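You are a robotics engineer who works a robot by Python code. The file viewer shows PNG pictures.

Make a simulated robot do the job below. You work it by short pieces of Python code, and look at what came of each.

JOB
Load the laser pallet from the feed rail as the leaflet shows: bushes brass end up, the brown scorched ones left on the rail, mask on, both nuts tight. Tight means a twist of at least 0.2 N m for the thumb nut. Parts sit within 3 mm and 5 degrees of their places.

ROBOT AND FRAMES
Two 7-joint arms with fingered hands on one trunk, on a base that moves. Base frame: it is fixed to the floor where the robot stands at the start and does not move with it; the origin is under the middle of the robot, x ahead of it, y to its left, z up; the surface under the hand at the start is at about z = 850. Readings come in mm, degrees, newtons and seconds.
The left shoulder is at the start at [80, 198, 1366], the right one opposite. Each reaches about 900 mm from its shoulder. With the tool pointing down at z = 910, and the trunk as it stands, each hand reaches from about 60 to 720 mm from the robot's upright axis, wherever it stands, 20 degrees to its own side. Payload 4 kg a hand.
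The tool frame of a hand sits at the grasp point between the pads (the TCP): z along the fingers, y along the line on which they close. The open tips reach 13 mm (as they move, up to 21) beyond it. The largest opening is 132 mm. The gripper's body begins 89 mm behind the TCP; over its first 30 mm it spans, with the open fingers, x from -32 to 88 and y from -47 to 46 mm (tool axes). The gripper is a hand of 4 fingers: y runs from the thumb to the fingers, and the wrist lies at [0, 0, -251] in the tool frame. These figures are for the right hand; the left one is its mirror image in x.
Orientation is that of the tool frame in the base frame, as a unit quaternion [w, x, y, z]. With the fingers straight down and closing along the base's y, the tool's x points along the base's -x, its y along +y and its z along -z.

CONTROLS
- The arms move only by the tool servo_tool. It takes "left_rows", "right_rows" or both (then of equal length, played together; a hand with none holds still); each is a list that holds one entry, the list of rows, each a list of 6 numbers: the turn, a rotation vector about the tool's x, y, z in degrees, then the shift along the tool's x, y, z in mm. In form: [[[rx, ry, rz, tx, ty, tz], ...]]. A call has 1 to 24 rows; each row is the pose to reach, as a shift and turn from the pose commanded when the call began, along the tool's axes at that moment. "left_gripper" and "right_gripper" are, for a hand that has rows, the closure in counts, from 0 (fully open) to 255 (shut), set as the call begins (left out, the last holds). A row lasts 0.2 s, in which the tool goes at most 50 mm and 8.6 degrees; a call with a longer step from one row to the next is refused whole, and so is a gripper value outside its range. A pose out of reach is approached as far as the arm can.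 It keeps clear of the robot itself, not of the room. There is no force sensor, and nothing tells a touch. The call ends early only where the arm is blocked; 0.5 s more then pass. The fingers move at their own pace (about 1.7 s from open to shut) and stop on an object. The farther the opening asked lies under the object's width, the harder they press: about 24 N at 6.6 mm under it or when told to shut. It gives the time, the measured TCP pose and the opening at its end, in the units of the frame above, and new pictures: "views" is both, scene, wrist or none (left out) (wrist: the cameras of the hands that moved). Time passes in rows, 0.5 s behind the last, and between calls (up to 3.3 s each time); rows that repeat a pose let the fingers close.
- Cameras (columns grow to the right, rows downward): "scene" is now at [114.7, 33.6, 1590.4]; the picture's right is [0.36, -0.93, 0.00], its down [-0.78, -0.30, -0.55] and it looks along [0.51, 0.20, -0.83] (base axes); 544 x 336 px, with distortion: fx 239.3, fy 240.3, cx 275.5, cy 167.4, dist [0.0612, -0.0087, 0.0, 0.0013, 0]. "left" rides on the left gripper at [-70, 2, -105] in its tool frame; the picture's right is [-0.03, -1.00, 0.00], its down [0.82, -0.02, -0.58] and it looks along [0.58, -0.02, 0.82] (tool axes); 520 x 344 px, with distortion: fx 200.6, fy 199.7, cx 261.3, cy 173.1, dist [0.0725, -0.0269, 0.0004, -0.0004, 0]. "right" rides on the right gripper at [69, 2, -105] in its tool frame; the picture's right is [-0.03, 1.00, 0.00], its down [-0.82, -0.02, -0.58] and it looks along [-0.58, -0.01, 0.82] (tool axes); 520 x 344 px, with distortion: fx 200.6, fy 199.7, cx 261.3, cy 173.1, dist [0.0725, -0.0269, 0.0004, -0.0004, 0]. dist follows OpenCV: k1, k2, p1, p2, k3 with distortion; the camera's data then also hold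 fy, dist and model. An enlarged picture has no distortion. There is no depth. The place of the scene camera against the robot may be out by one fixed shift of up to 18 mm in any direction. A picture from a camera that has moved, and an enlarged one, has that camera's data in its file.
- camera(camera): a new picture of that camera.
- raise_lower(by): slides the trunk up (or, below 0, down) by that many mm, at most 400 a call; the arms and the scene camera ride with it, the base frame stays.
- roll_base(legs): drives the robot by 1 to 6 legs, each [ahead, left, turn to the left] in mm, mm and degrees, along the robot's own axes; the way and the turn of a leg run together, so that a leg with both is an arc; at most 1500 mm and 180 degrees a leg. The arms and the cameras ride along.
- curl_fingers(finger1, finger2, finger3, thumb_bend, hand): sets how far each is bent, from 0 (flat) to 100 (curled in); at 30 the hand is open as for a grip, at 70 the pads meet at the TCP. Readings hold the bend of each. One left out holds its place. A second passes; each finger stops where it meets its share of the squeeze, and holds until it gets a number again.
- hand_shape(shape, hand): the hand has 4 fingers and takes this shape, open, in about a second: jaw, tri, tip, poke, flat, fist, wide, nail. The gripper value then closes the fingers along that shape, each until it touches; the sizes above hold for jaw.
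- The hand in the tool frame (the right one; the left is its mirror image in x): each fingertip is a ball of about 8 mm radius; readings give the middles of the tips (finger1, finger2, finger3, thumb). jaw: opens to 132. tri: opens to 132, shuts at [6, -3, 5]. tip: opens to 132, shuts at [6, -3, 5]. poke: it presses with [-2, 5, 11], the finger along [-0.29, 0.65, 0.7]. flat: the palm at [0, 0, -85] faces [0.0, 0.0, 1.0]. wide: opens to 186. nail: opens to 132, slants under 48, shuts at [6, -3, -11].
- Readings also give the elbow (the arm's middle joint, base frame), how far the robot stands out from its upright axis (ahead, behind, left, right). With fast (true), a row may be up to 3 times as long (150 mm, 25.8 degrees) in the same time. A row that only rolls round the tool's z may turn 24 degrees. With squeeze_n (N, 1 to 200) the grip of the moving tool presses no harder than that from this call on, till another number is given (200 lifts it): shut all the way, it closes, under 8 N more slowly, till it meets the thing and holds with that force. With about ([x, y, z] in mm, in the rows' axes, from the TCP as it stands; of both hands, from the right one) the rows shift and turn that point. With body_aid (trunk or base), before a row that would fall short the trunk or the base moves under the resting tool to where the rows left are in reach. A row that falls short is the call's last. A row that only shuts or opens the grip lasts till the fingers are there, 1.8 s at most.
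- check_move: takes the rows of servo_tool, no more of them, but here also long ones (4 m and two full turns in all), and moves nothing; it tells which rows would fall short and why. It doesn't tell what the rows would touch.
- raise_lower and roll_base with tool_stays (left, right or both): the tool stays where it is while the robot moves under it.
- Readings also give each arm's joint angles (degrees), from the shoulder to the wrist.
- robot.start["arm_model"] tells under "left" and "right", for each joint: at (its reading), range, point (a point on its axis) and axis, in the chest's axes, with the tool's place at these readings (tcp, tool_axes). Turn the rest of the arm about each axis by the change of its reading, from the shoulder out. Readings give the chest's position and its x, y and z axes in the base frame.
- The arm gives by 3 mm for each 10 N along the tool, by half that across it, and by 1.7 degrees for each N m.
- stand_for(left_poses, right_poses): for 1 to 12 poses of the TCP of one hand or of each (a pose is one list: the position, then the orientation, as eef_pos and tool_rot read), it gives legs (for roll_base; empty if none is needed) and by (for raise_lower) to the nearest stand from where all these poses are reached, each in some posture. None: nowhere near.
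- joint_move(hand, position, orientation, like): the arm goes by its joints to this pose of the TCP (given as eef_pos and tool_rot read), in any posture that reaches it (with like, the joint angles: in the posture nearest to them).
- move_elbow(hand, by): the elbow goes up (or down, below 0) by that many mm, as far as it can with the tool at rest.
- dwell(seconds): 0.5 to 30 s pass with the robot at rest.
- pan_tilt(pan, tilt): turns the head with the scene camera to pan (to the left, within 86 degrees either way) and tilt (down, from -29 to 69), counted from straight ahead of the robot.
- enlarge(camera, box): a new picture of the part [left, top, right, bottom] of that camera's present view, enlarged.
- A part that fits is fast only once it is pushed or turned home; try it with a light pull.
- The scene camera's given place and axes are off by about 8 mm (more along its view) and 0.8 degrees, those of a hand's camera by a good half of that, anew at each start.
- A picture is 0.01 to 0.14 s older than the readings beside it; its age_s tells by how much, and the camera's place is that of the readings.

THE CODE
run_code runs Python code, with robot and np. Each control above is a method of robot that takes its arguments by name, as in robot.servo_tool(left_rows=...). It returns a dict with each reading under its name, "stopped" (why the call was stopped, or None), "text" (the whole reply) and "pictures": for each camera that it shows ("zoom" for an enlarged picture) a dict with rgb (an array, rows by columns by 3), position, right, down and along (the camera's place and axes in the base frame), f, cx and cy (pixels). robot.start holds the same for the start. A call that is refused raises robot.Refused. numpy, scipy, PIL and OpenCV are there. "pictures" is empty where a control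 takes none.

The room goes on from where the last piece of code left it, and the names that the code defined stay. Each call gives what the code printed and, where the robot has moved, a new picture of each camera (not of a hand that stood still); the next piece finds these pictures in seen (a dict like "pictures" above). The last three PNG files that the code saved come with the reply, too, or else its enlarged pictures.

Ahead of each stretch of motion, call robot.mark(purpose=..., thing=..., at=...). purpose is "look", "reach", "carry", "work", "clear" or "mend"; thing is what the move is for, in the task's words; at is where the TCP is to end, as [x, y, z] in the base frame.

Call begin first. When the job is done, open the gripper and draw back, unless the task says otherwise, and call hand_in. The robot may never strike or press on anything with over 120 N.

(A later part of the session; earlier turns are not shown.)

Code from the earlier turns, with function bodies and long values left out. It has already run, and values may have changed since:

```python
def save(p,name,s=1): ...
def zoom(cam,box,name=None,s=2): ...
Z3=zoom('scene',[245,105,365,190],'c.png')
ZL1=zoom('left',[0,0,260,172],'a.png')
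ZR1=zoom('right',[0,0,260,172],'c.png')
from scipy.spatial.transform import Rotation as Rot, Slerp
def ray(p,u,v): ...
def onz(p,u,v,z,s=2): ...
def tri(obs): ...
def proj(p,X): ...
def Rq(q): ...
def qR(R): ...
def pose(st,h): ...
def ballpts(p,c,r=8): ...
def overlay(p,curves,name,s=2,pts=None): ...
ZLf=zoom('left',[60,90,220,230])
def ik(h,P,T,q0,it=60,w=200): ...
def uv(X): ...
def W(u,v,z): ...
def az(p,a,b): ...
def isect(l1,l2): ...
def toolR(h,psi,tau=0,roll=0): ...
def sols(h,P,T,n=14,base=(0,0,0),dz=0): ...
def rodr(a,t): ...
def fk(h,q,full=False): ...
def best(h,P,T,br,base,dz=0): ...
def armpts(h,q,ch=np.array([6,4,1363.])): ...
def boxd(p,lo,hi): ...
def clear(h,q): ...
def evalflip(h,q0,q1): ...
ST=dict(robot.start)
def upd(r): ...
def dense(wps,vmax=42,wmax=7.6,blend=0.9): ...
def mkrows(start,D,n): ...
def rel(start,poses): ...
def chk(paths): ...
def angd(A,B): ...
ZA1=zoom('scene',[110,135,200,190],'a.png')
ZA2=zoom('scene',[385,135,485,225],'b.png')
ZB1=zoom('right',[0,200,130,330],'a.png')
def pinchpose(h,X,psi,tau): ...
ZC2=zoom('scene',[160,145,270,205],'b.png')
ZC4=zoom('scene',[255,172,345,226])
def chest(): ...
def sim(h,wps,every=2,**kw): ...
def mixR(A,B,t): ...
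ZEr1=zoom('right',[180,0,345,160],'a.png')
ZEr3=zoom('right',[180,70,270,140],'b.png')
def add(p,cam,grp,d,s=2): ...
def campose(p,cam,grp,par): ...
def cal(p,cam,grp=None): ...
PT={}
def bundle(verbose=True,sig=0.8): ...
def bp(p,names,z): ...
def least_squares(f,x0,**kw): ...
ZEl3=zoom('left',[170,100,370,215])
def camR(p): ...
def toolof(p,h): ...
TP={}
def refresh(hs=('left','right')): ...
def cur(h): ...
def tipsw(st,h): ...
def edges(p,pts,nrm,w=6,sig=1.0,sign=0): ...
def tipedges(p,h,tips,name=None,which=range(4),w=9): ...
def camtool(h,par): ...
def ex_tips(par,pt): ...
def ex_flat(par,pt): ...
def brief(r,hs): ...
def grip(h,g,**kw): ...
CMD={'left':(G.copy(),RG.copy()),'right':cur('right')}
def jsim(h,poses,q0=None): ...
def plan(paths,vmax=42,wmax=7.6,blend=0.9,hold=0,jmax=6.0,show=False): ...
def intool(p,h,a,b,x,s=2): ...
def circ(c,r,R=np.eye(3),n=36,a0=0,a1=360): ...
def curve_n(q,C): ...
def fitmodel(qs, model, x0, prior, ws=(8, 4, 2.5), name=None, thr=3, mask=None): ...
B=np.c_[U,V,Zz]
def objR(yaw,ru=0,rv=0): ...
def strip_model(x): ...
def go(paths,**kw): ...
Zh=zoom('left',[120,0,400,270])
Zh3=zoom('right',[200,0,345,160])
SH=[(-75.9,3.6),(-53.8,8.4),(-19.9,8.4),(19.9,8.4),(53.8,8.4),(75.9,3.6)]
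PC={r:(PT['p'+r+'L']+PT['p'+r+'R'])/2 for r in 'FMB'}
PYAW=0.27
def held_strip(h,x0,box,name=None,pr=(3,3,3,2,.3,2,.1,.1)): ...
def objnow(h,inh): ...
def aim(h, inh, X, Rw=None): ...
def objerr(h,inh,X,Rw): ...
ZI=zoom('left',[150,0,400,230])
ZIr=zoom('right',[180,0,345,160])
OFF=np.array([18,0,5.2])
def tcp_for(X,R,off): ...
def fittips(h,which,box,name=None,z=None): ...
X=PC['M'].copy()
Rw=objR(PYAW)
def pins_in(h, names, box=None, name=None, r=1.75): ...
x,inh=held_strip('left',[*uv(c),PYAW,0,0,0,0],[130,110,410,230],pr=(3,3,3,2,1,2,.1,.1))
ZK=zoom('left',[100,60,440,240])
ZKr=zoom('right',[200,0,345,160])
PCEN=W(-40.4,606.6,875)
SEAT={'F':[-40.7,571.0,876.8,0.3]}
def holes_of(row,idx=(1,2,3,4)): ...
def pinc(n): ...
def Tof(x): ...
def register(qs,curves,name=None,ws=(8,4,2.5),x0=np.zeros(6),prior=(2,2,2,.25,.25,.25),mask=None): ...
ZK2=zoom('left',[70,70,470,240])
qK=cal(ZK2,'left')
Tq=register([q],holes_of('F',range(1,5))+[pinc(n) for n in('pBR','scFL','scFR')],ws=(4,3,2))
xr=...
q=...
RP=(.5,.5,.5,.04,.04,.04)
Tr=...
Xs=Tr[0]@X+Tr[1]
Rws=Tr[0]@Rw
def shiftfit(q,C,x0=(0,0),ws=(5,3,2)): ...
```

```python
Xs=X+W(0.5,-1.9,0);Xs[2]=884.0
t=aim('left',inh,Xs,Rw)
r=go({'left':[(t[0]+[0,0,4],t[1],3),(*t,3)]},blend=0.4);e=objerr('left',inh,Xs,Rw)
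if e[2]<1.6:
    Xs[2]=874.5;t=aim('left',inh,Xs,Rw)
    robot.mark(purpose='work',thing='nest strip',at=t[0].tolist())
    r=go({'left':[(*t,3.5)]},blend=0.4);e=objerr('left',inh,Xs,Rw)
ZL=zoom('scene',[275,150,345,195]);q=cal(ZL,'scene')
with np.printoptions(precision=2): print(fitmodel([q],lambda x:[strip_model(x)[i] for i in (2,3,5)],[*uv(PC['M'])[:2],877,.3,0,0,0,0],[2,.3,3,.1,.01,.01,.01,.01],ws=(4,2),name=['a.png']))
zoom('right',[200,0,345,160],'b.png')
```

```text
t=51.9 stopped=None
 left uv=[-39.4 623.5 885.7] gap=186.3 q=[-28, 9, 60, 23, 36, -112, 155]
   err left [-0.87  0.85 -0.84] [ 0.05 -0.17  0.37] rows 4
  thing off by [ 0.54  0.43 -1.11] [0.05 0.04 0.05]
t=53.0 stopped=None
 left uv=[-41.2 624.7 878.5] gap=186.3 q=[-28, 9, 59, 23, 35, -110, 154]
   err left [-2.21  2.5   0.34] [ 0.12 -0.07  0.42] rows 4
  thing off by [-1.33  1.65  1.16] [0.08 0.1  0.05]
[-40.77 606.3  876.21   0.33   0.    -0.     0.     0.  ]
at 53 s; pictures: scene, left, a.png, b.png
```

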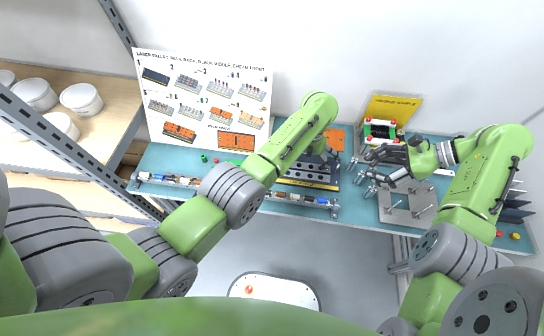

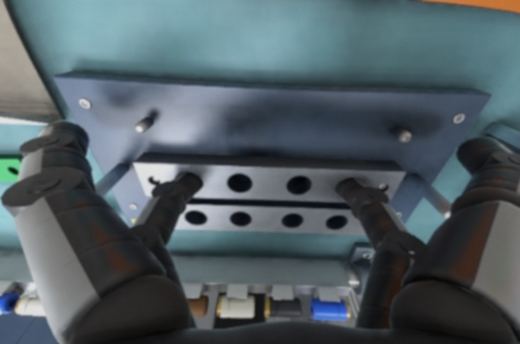

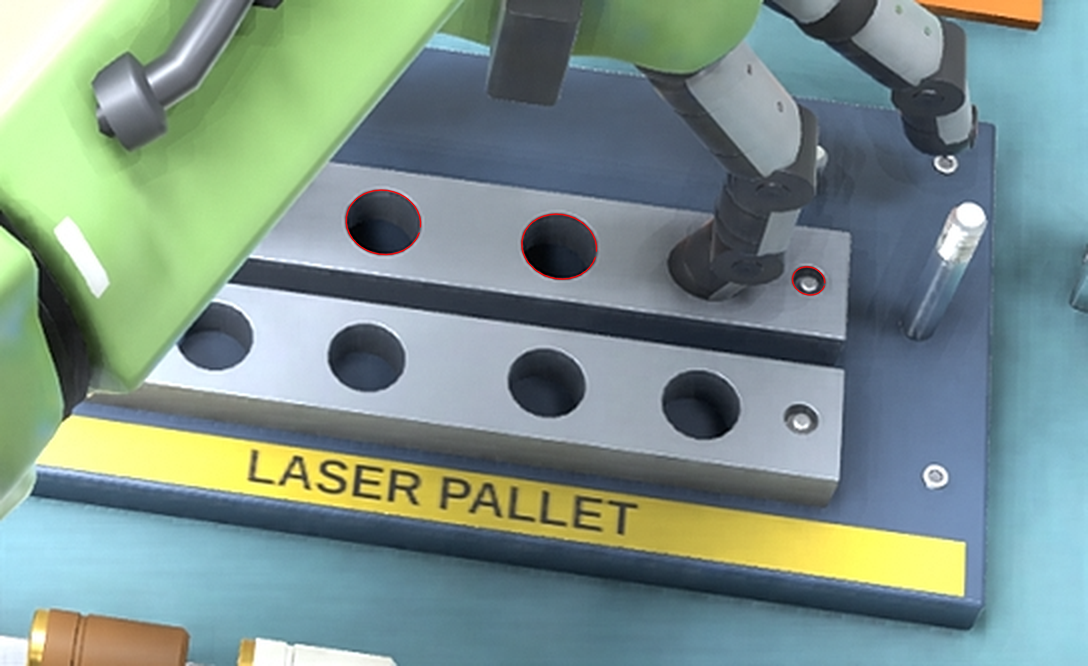

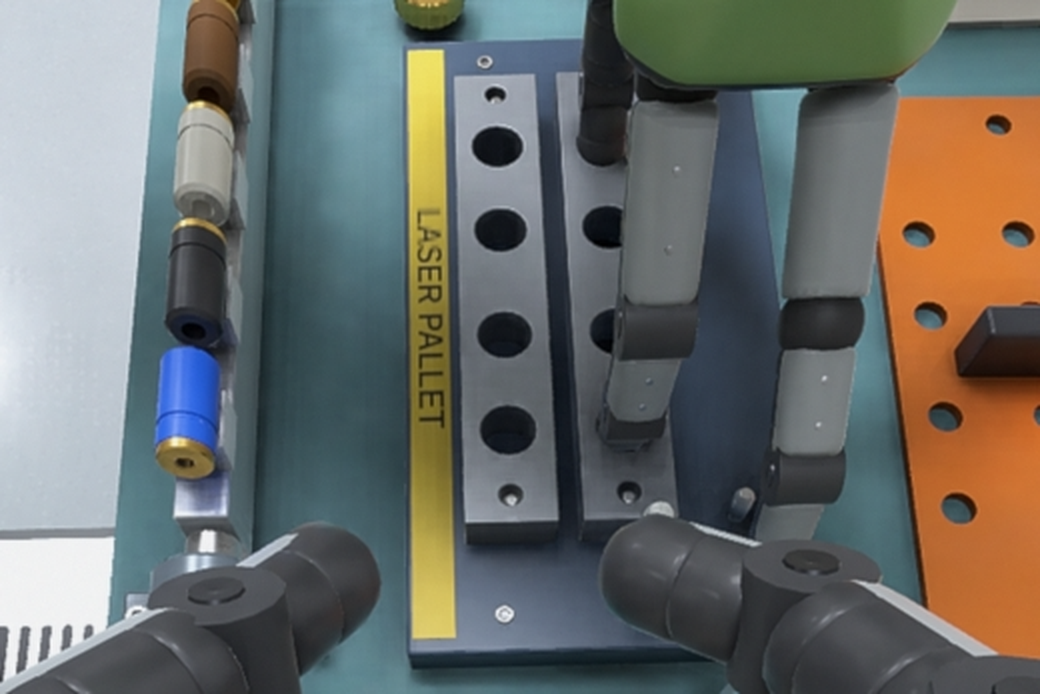

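```python
robot.mark(purpose='clear',thing='nest strip',at=(cur('left')[0]+[0,0,55]).tolist())
r=upd(robot.curl_fingers(finger2=43,finger3=43,hand='left'));print(ST['left_bend'],ST['left_fingertips']);refresh()
ZT=zoom('left',[0,100,130,260],'a.png');ZT2=zoom('left',[400,110,520,270],'b.png')
```

```text
[4.0, 43.0, 43.0, 0.0] [[-17.5, 99.9, -10.4], [17.9, 53.8, 6.3], [19.1, -53.1, 5.4], [-18.9, -100.6, -14.5]]
at 54 s; pictures: scene, a.png, b.png
```

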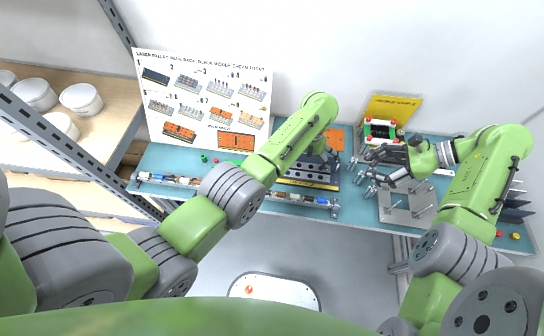

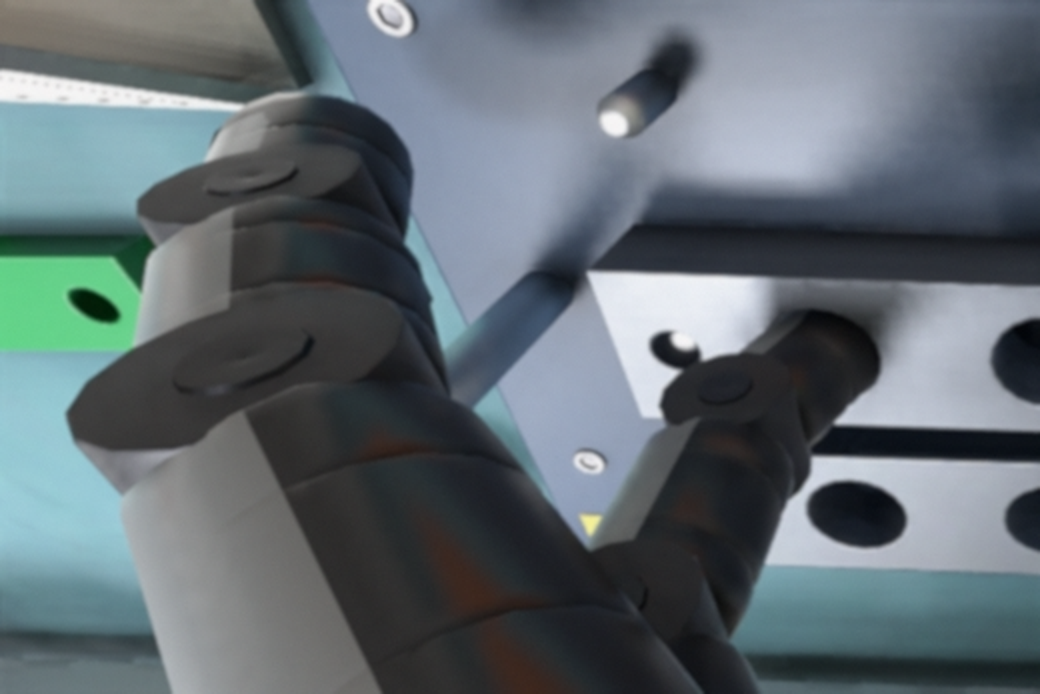

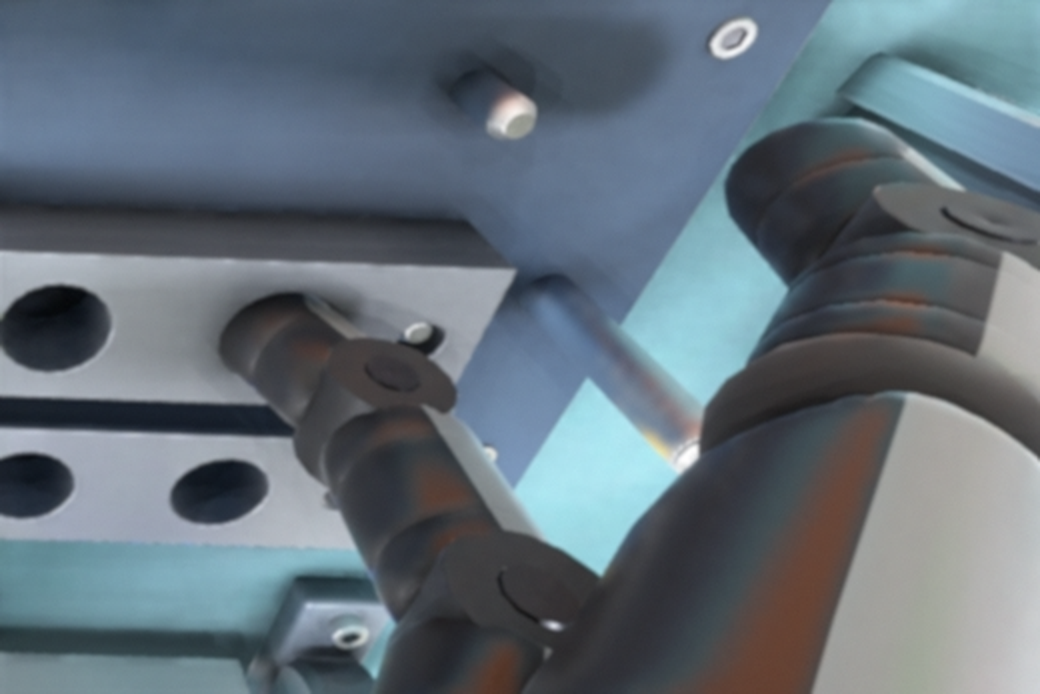

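```python
print('f1 bend4 DIP',intool(ZT,'left',250,177,-28),'PIP',intool(ZT,'left',243,360,-29.5))
print('thumb bend0 DIP',intool(ZT2,'left',990,220,-28))
print('f2 bend43 DIP',intool(ZT,'left',725,387,8),'f3 DIP',intool(ZT2,'left',392,372,8),'PIP',intool(ZT2,'left',536,596,6.5))
print('bend54 DIP',intool(ZEl3,'left',22,186,-28),intool(ZEl3,'left',90,500,8))
print('bend58 DIP',intool(ZI,'left',245,378,-28),'PIP',intool(ZI,'left',86,485,-29.5))
print('bend63 DIP',intool(Zh,'left',362,320,-28),'PIP',intool(Zh,'left',230,407,-29.5))
print('bend30 DIP',intool(ZLf,'left',410,195,-28),'PIP',intool(ZLf,'left',320,388,-29.5))
```

```text
f1 bend4 DIP [-28.   85.5 -32. ] PIP [-29.5  63.8 -58.8]
thumb bend0 DIP [-28.  -89.4 -37.1]
f2 bend43 DIP [  8.   58.7 -16.6] f3 DIP [  8.  -58.6 -17.7] PIP [  6.5 -56.3 -51.5]
bend54 DIP [-28.   46.6 -14.8] [  8.   47.1 -14.4]
bend58 DIP [-28.   42.1 -14.9] PIP [-29.5  48.6 -47.5]
bend63 DIP [-28.   35.6 -13.4] PIP [-29.5  44.2 -45.8]
bend30 DIP [-28.   68.3 -19.4] PIP [-29.5  55.6 -51.4]
at 54 s; pictures: none, as the robot has not moved
```

```python
S2=W(-413.8,501.9,862.7);R2=toolR('left',0.3,0)
c0,Rc0=CMD['left'];Hv=tcp_for(S2+[0,0,26],R2,OFF)+W(1.5,-1.5,0)
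robot.mark(purpose='reach',thing='nest strip',at=tcp_for(S2-[0,0,2],R2,OFF).tolist())
wp=[(c0+[0,0,12],Rc0,6),(c0+[0,0,55],Rc0,20),(Hv+W(25,12,45),R2),(Hv+[0,0,25],R2,14),(Hv,R2,8)]
plan({'left':wp},show=True)
r=go({'left':wp})
ZJ=zoom('left',[130,110,410,230]);qJ=cal(ZJ,'left')
with np.printoptions(precision=2):
    x2=fitmodel([qJ],strip_model,[*uv(S2),0.3,0,0,0,0],[3,3,3,2,.01,.01,.1,.1],ws=(7,3,2),name=['a.png']);print(x2,fitmodel.q)
    P,R=cur('left');print([uv(P+R@np.array(t)) for t in ([18,53.3,5.3],[18,-53.1,5.3])]);c=W(*x2[:3]);Rs=objR(x2[3]);print(uv(c-53.8*Rs[:,0]),uv(c+53.8*Rs[:,0]))
ZM=zoom('scene',[262,145,348,200],'b.png')
```

```text
left rows 22 ik err 0.2 qend [  22  -33   80   52   43 -124  111] min [ -29  -35   59   22   35 -131  111] max [  22    9   90   52   48 -110  159]
t=58.5 stopped=None
 left uv=[-415.2  518.4  892. ] gap=186.3 q=[22, -34, 86, 46, 41, -120, 109]
   err left [-2.8   0.05 -1.87] [ 0.06 -0.08  0.11] rows 22
[-414.55  501.78  861.62    0.2     0.      0.     -0.05   -0.19] (0.22, 210)
[array([-468.35,  500.07,  886.63]), array([-361.95,  500.84,  886.78])]
[-468.35  501.59  861.62] [-360.75  501.96  861.62]
at 59 s; pictures: scene, left, a.png, b.png
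```

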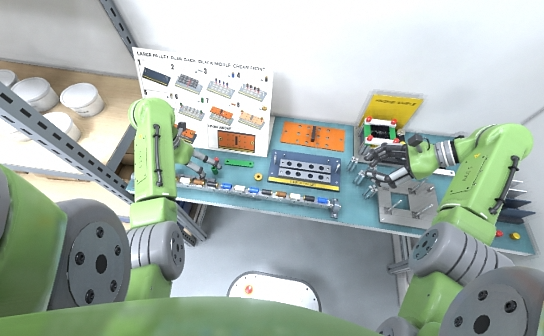

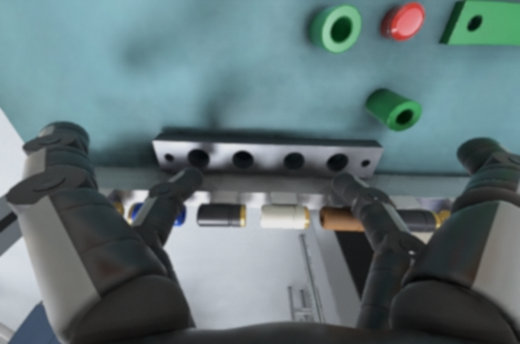

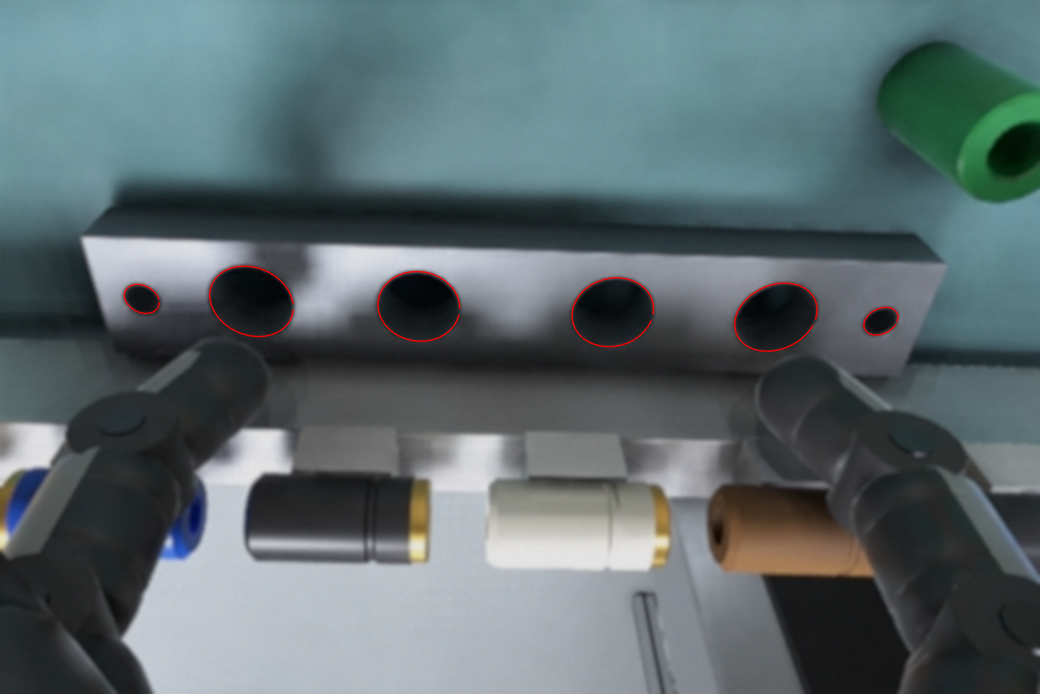

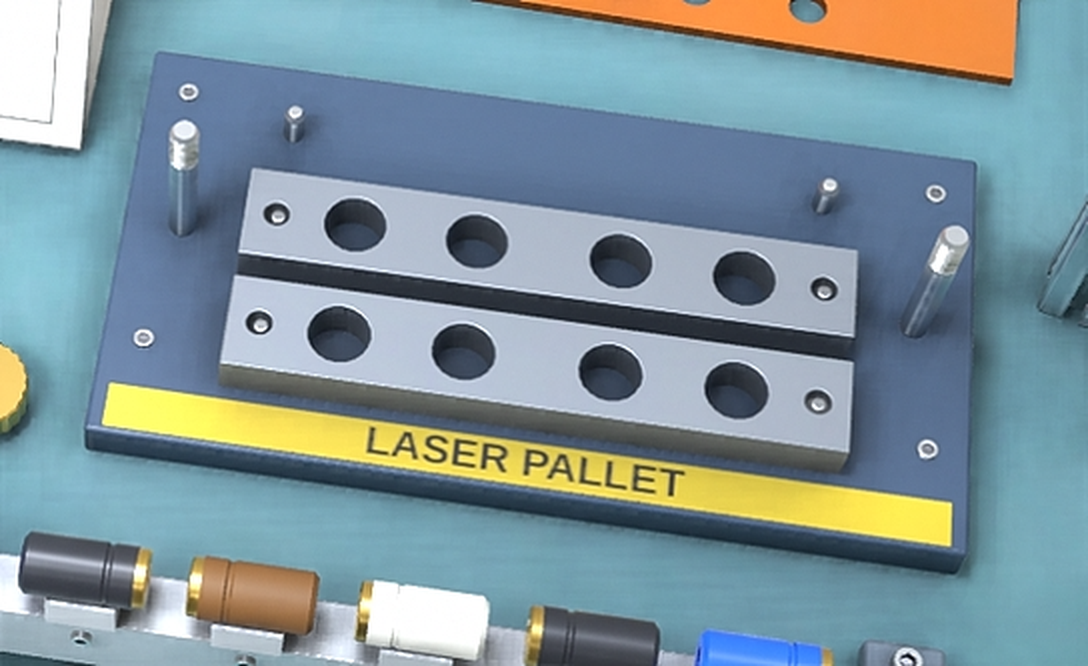

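```python
ZN1=zoom('left',[110,185,300,250]);ZN2=zoom('left',[250,185,450,255]);ZN3=zoom('left',[300,0,440,140])
inh=(np.array([18,0.1,5.3]),cur('left')[1].T@objR(0.41))
X=W(*x2[:3]);Rw=objR(x2[3])
t1=aim('left',inh,X+[0,0,11],Rw);t2=aim('left',inh,X+[0,0,-2.3],Rw)
r=go({'left':[(*t1,6),(*t2,3.5)]},blend=0.5);print(ST['left_bend'],ST['left_fingertips'])
c,Rc=objnow('left',inh)
x,i0=held_strip('left',[*x2[:4],0,0,0,0],[130,110,410,230],'a.png',pr=(3,3,3,2,.1,.1,.1,.1));print('strip top centre in tool',i0[0])
if i0[0][2]<4.5:
    r=upd(robot.curl_fingers(finger2=55,finger3=55,hand='left'));print(ST['left_bend'],ST['left_fingertips']);refresh()
    robot.mark(purpose='carry',thing='nest strip',at=(PC['B']+W(0,18,6)).tolist())
    c0,Rc0=CMD['left']
    r=go({'left':[(c0+W(0,2,8),Rc0,5),(c0+W(0,5,28),Rc0,10)]},blend=0.6)
    c,Rc=objnow('left',i0)
    x,inh=held_strip('left',[*uv(c),0.3,0,0,0,0],[130,110,410,230],'b.png',pr=(3,3,3,2,1,2,.1,.1));print(inh[0])
```

```text
t=61.0 stopped=None
 left uv=[-414.1  518.   867.1] gap=186.3 q=[22, -33, 82, 45, 38, -115, 107]
   err left [-2.35 -1.75  0.59] [ 0.01 -0.18  0.24] rows 8
[4.0, 43.0, 43.0, 0.0] [[-17.5, 99.9, -10.4], [18.0, 51.9, 4.7], [18.3, -54.1, 5.5], [-18.9, -100.6, -14.5]]
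strip [-413.68  500.51  862.79    0.07    0.01   -0.03   -0.01   -0.19] (0.3, 179)
strip top centre in tool [17.5 -0.3  4.3]
[4.0, 44.0, 44.0, 0.0] [[-17.5, 99.9, -10.4], [17.9, 50.7, 5.3], [18.7, -51.9, 4.9], [-18.9, -100.6, -14.5]]
t=63.2 stopped=None
 left uv=[-412.6  524.7  894.5] gap=186.3 q=[21, -34, 86, 44, 41, -120, 110]
   err left [-0.85 -0.06 -0.03] [ 0.19 -0.19  0.31] rows 5
strip [-412.24  506.99  889.96    0.29    0.06   -0.16    0.08   -0.22] (0.19, 177)
[17.7 -0.2  4.5]
at 63 s; pictures: scene, left, a.png, b.png
```

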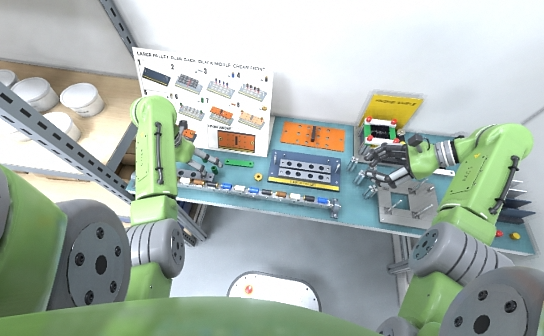

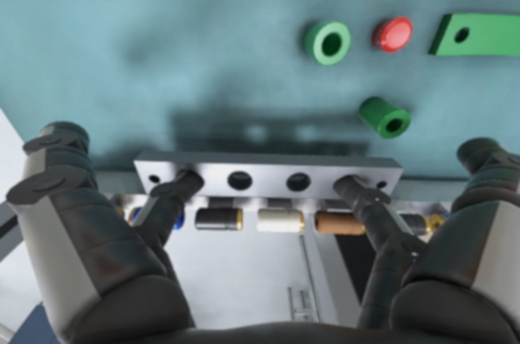

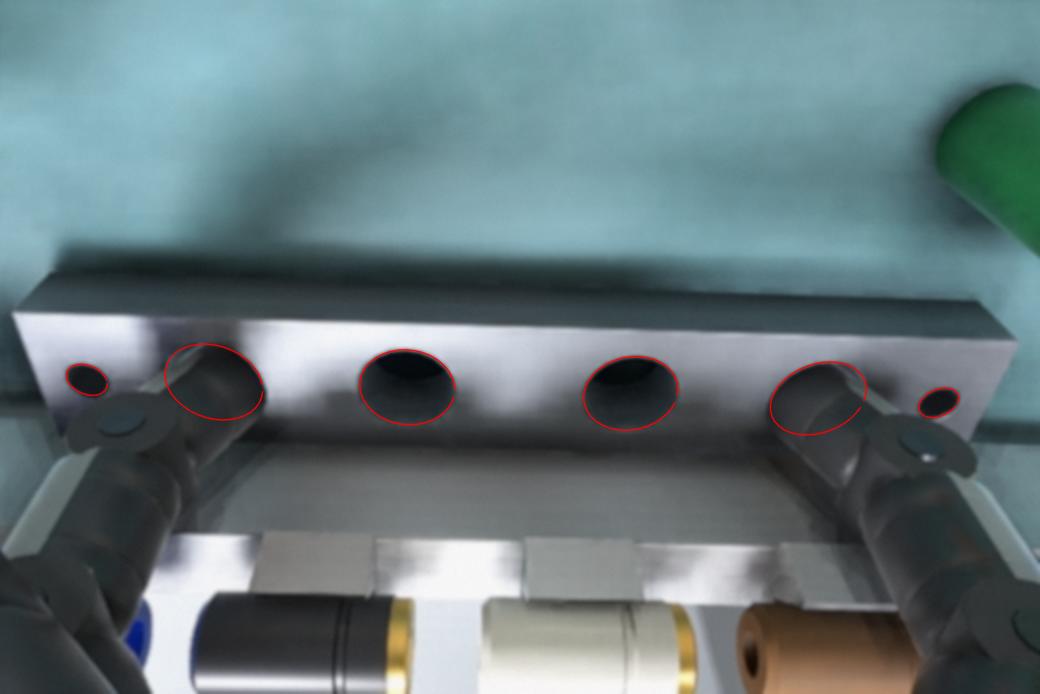

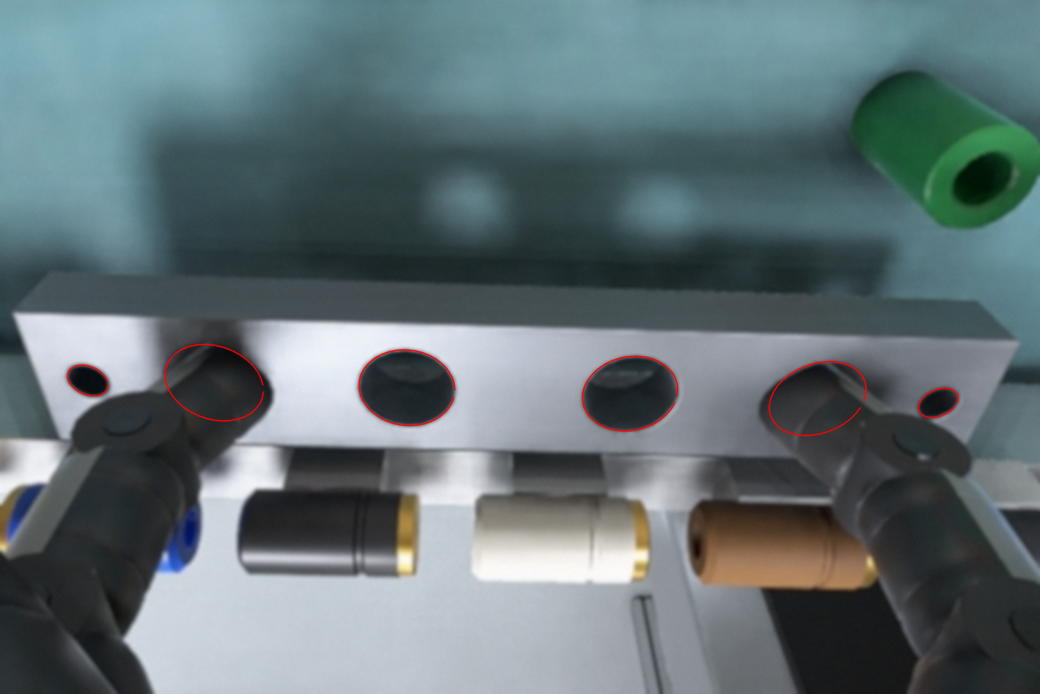

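```python
q=cal(ZM,'scene');Tq=register([q],[pinc(n) for n in('pBL','pBR','scBL','scBR','scFL','scFR')],ws=(4,3,2),prior=(.5,.5,.05,.01,.01,.02))
for row in 'FM':
    x=fitmodel([q],strip_model,[*uv(Tq[0]@PC[row]+Tq[1])[:2],876.8,.3,0,0,0,0],[2,2,.01,1,.01,.01,.1,.1],ws=(4,2));SEAT[row]=[*uv(Tq[0].T@(W(*x[:3])-Tq[1]))[:2],876.8,x[3]]
    with np.printoptions(precision=2): print(row,np.array(SEAT[row]),uv(PC[row]))
X=PC['B'].copy();X[2]=892.0;Rw=objR(PYAW)
t=aim('left',inh,X+W(0.8,-0.7,0),Rw);c0,Rc0=CMD['left']
wp=[(c0+W(5,5,40),Rc0,18),(W(-110,560,945),t[1],36),(t[0]+W(0,-12,45),t[1],25),(t[0]+[0,0,22],t[1],12),(*t,8)]
plan({'left':wp},show=True)
r=go({'left':wp})
def fix(h,T):
    P,R=cur(h);TP[h]=(T[0].T@(P-T[1]),T[0].T@R)
    with np.printoptions(precision=2): print('  true - cmd',uv(TP[h][0]-CMD[h][0]),uv(np.degrees(Rot.from_matrix(TP[h][1]@CMD[h][1].T).as_rotvec())))
c,Rc=objnow('left',inh)
x,inh=held_strip('left',[*uv(c),PYAW,0,0,0,0],[130,110,410,230],pr=(3,3,3,2,.3,2,.1,.1));print(inh[0])
ZK2=zoom('left',[70,110,470,270]);qK=cal(ZK2,'left')
RT=(.6,.6,.6,.005,.005,.01)
Tr=register([qK],holes_of('F')+holes_of('M')+[pinc(n) for n in('scBL','scBR')],['a.png'],ws=(5,3,2),prior=RT)
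fix('left',Tr);objerr('left',inh,X,Rw)
```

```text
register [-0.13  0.08 -0.   -0.   -0.    0.  ] (0.3, 120)
F [-40.49 570.85 876.8    0.29] [-40.21 571.67 873.88]
M [-40.74 605.76 876.8    0.44] [-40.31 606.66 873.84]
left rows 24 ik err 0.2 qend [ -27   21   52   17   35 -109  152] min [ -27  -39   52   16   35 -127  110] max [  21   21   95   45   45 -109  158]
t=69.2 stopped=None
 left uv=[-41.6 660.  897.4] gap=186.3 q=[-26, 20, 56, 14, 35, -108, 151]
   err left [-2.5   1.4   0.87] [ 0.15 -0.3   0.31] rows 24
strip [-41.3  642.41 892.51   0.35  -0.09  -0.2    0.17  -0.15] (0.25, 178)
[17.6 -0.2  4.9]
register [-0.37 -0.45 -0.73  0.   -0.   -0.  ] (0.52, 305)
  true - cmd [-2.13  1.86  1.6 ] [ 0.15 -0.3   0.31]
  thing off by [-0.5   1.29  1.24] [-0.09 -0.2   0.08]
at 69 s; pictures: scene, left, a.png
```

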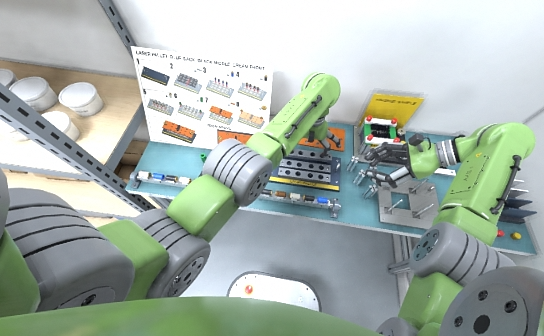

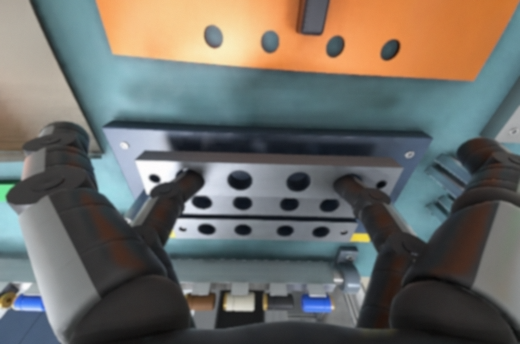

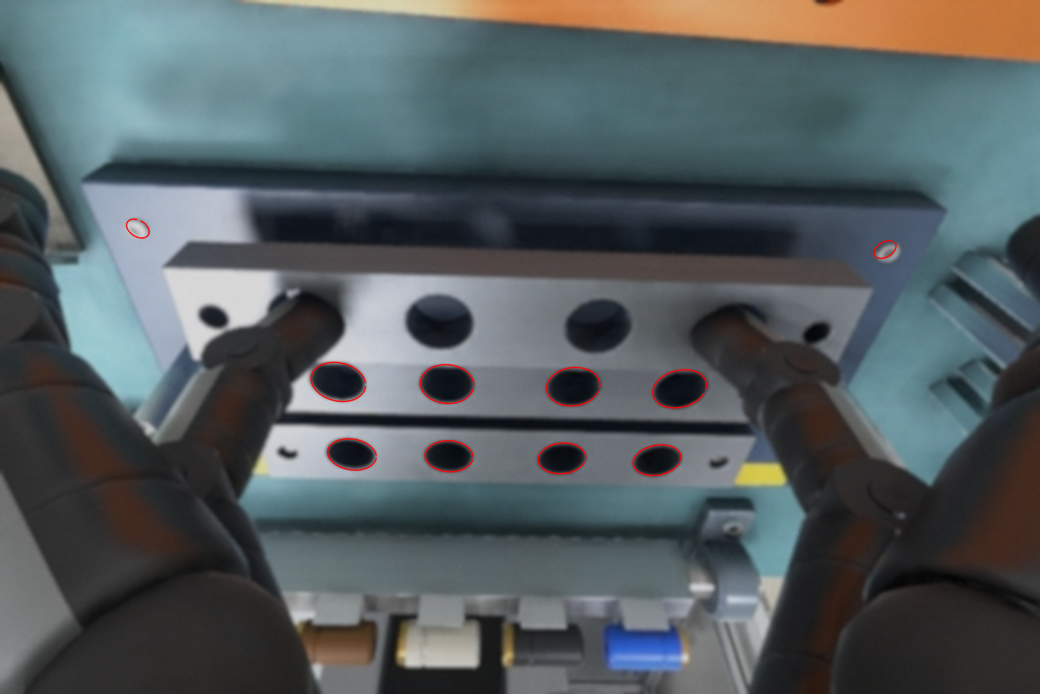

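```python
X=W(-40.6,640.9,884.0);t=aim('left',inh,X,Rw)
r=go({'left':[(t[0]+[0,0,5],t[1],3),(*t,3)]},blend=0.4)
def reg_left():
    z=zoom('left',[70,110,470,270]);q=cal(z,'left')
    T=register([q],holes_of('F')+holes_of('M'),['a.png'],ws=(5,3,2),prior=RT);fix('left',T)
reg_left();e=objerr('left',inh,X,Rw)
c,Rc=objnow('left',inh);x,i1=held_strip('left',[*uv(c),PYAW,0,0,0,0],[130,110,410,230],pr=(3,3,3,2,.3,2,.1,.1));print(i1[0])
if e[2]<1.6 and abs(i1[0][2]-inh[0][2])<1.2:
    robot.mark(purpose='work',thing='nest strip',at=(t[0]-[0,0,9]).tolist())
    r=go({'left':[(t[0]-[0,0,9.5+e[2]],t[1],3.5)]},blend=0.4)
zoom('scene',[275,140,345,190],'b.png')
zoom('right',[200,0,345,160],'c.png')
```

```text
t=70.3 stopped=None
 left uv=[-41.  658.2 889.1] gap=186.3 q=[-27, 20, 54, 15, 34, -108, 152]
   err left [-2.3   1.56  1.78] [0.05 0.15 0.44] rows 4
register [ 0.08 -0.47 -0.03  0.   -0.   -0.  ] (0.47, 288)
  true - cmd [-2.38  2.04  1.81] [0.05 0.15 0.44]
  thing off by [-0.25  0.17  0.25] [-0.11  0.45  0.13]
strip [-40.63 640.62 884.25   0.31   0.03   0.48   0.01  -0.21] (0.21, 177)
[18.1 -0.4  4.9]
t=71.4 stopped=None
 left uv=[-41.  659.1 880.9] gap=186.3 q=[-26, 21, 52, 15, 34, -106, 151]
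   err left [-2.3   2.47  3.29] [-0.   -0.05  0.36] rows 4
at 71 s; pictures: scene, left, a.png, b.png, c.png
```

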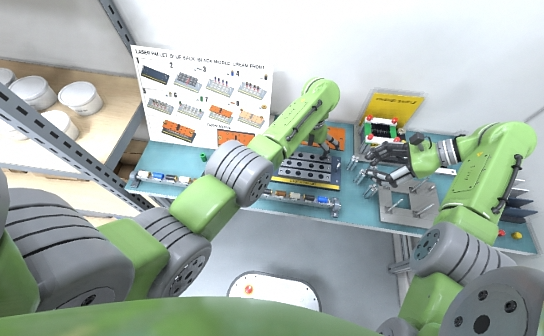

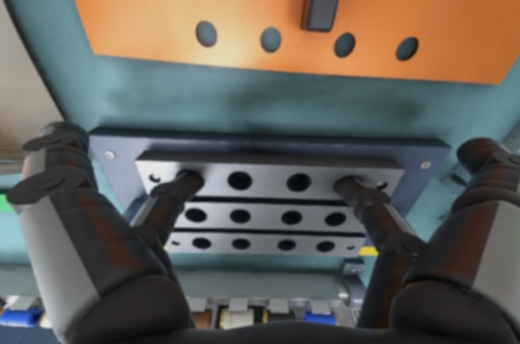

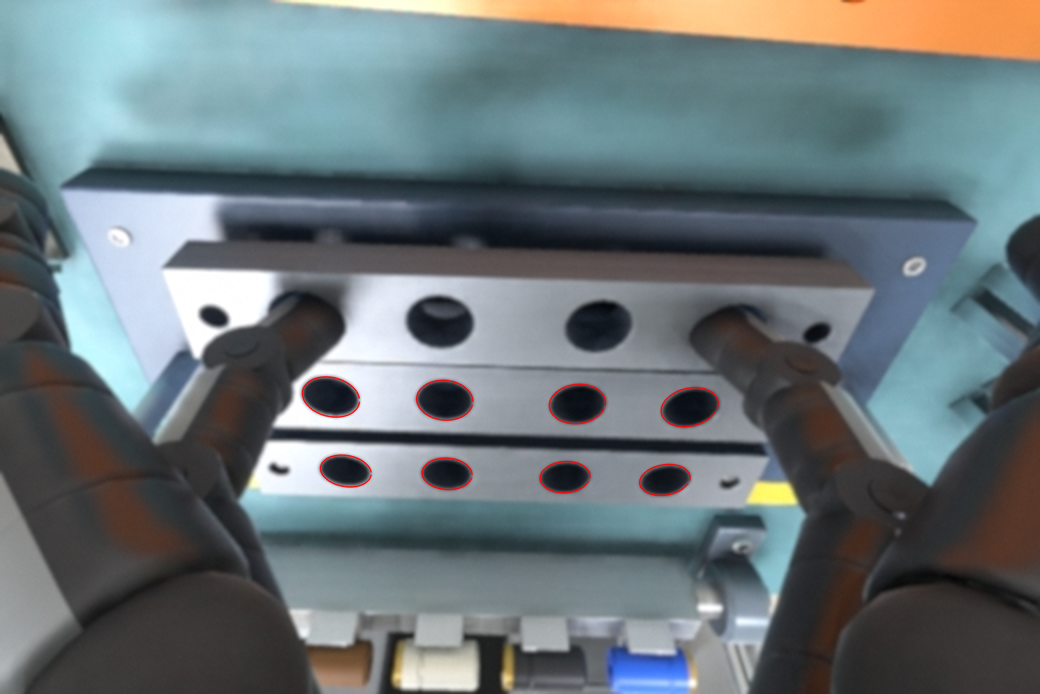

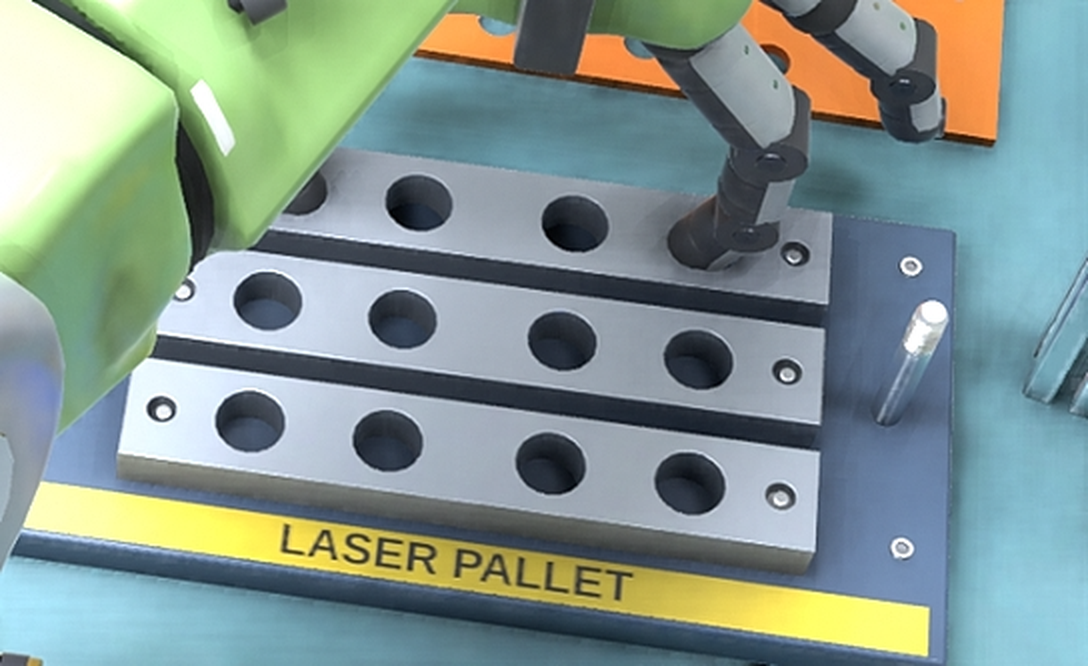

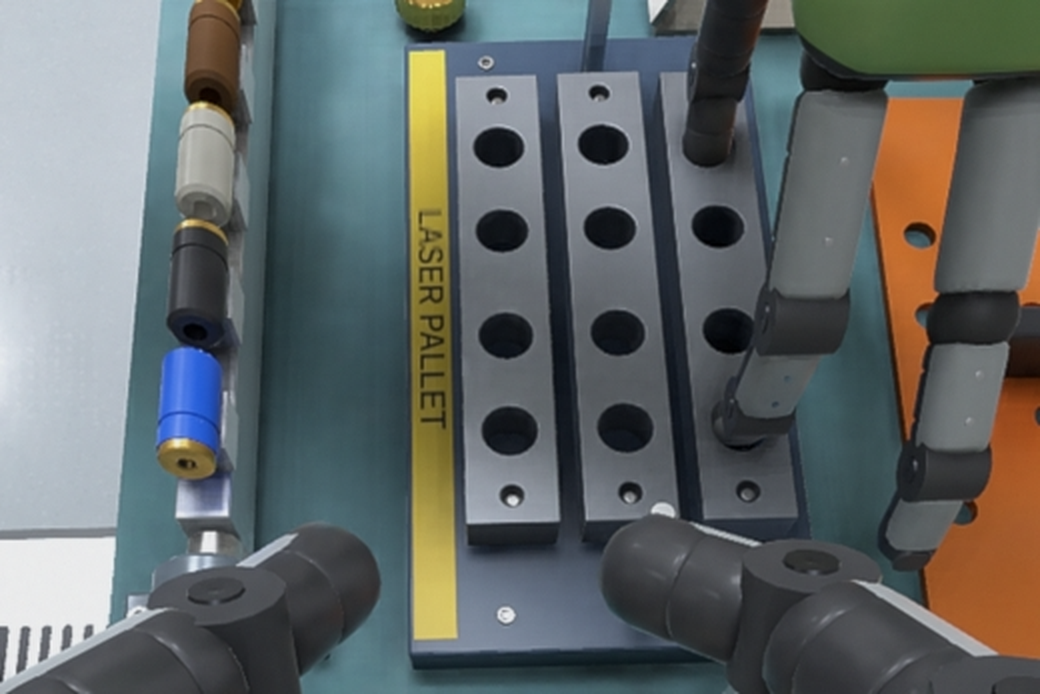

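```python
def T2(*obs): 
    X,e=tri([(cal(p,c,g),a,b,2) for p,c,g,a,b in obs]);return uv(X),e
for n,a,b in [('P1',(695,354),(972,355)),('P2',(747,446),(862,235)),('P3',(823,397),(810,355)),('P4',(819,545),(714,102))]:
    print(n,*T2((Z3,'scene0','0',*a),(ZR1,'right','0',*b)))
print('b14 brass',*T2((ZEr3,'right','E',240,379),(ZB1,'right','B',361,526)))
print('b13 plain',*T2((ZEr3,'right','E',257,83),(ZB1,'right','B',199,415)))
print('b1 brass',*T2((ZA1,'scene0','A',292,394),(ZL1,'left','0',487,436)))
print('b3 brass',*T2((ZA1,'scene0','A',585,430),(ZL1,'left','0',831,351),(ZC2,'scene','C',184,384)))
print('b2 plain',*T2((ZA1,'scene0','A',440,412),(ZL1,'left','0',657,392),(ZC2,'scene','C',55,366)))
print('rail corner F',*T2((ZEr3,'right','E',215,499),(ZB1,'right','B',365,613)),'B',*T2((ZEr3,'right','E',332,497),(ZB1,'right','B',464,548)))
print('nut2',*T2((ZR1,'right','0',205,500),(ZA2,'scene0','A',506,314)))
save(ZN1,'a.png',2);save(ZN2,'b.png',2);save(ZC4,'c.png',2)
```

```text
P1 [111.6 633.4 913.6] [0.3, 0.3]
P2 [135.3 587.5 912.6] [0.4, 0.4]
P3 [168.  617.8 913.7] [0.3, 0.3]
P4 [165.8 541.6 912.1] [0.6, 0.6]
b14 brass [ 37.  482.5 900. ] [0.0, 0.0]
b13 plain [ -4.8 482.2 900.1] [0.2, 0.2]
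b1 brass [-514.   478.7  900.7] [0.0, 0.0]
b3 brass [-429.5  479.5  900.3] [0.2, 0.6, 0.8]
b2 plain [-471.4  479.3  900.1] [0.1, 0.0, 0.1]
rail corner F [ 43.6 474.8 884.6] [0.7, 0.7] B [ 45.7 489.8 884.4] [1.2, 1.2]
nut2 [483.2 608.9 860.9] [0.2, 0.2]
at 71 s; pictures: a.png, b.png, c.png
```

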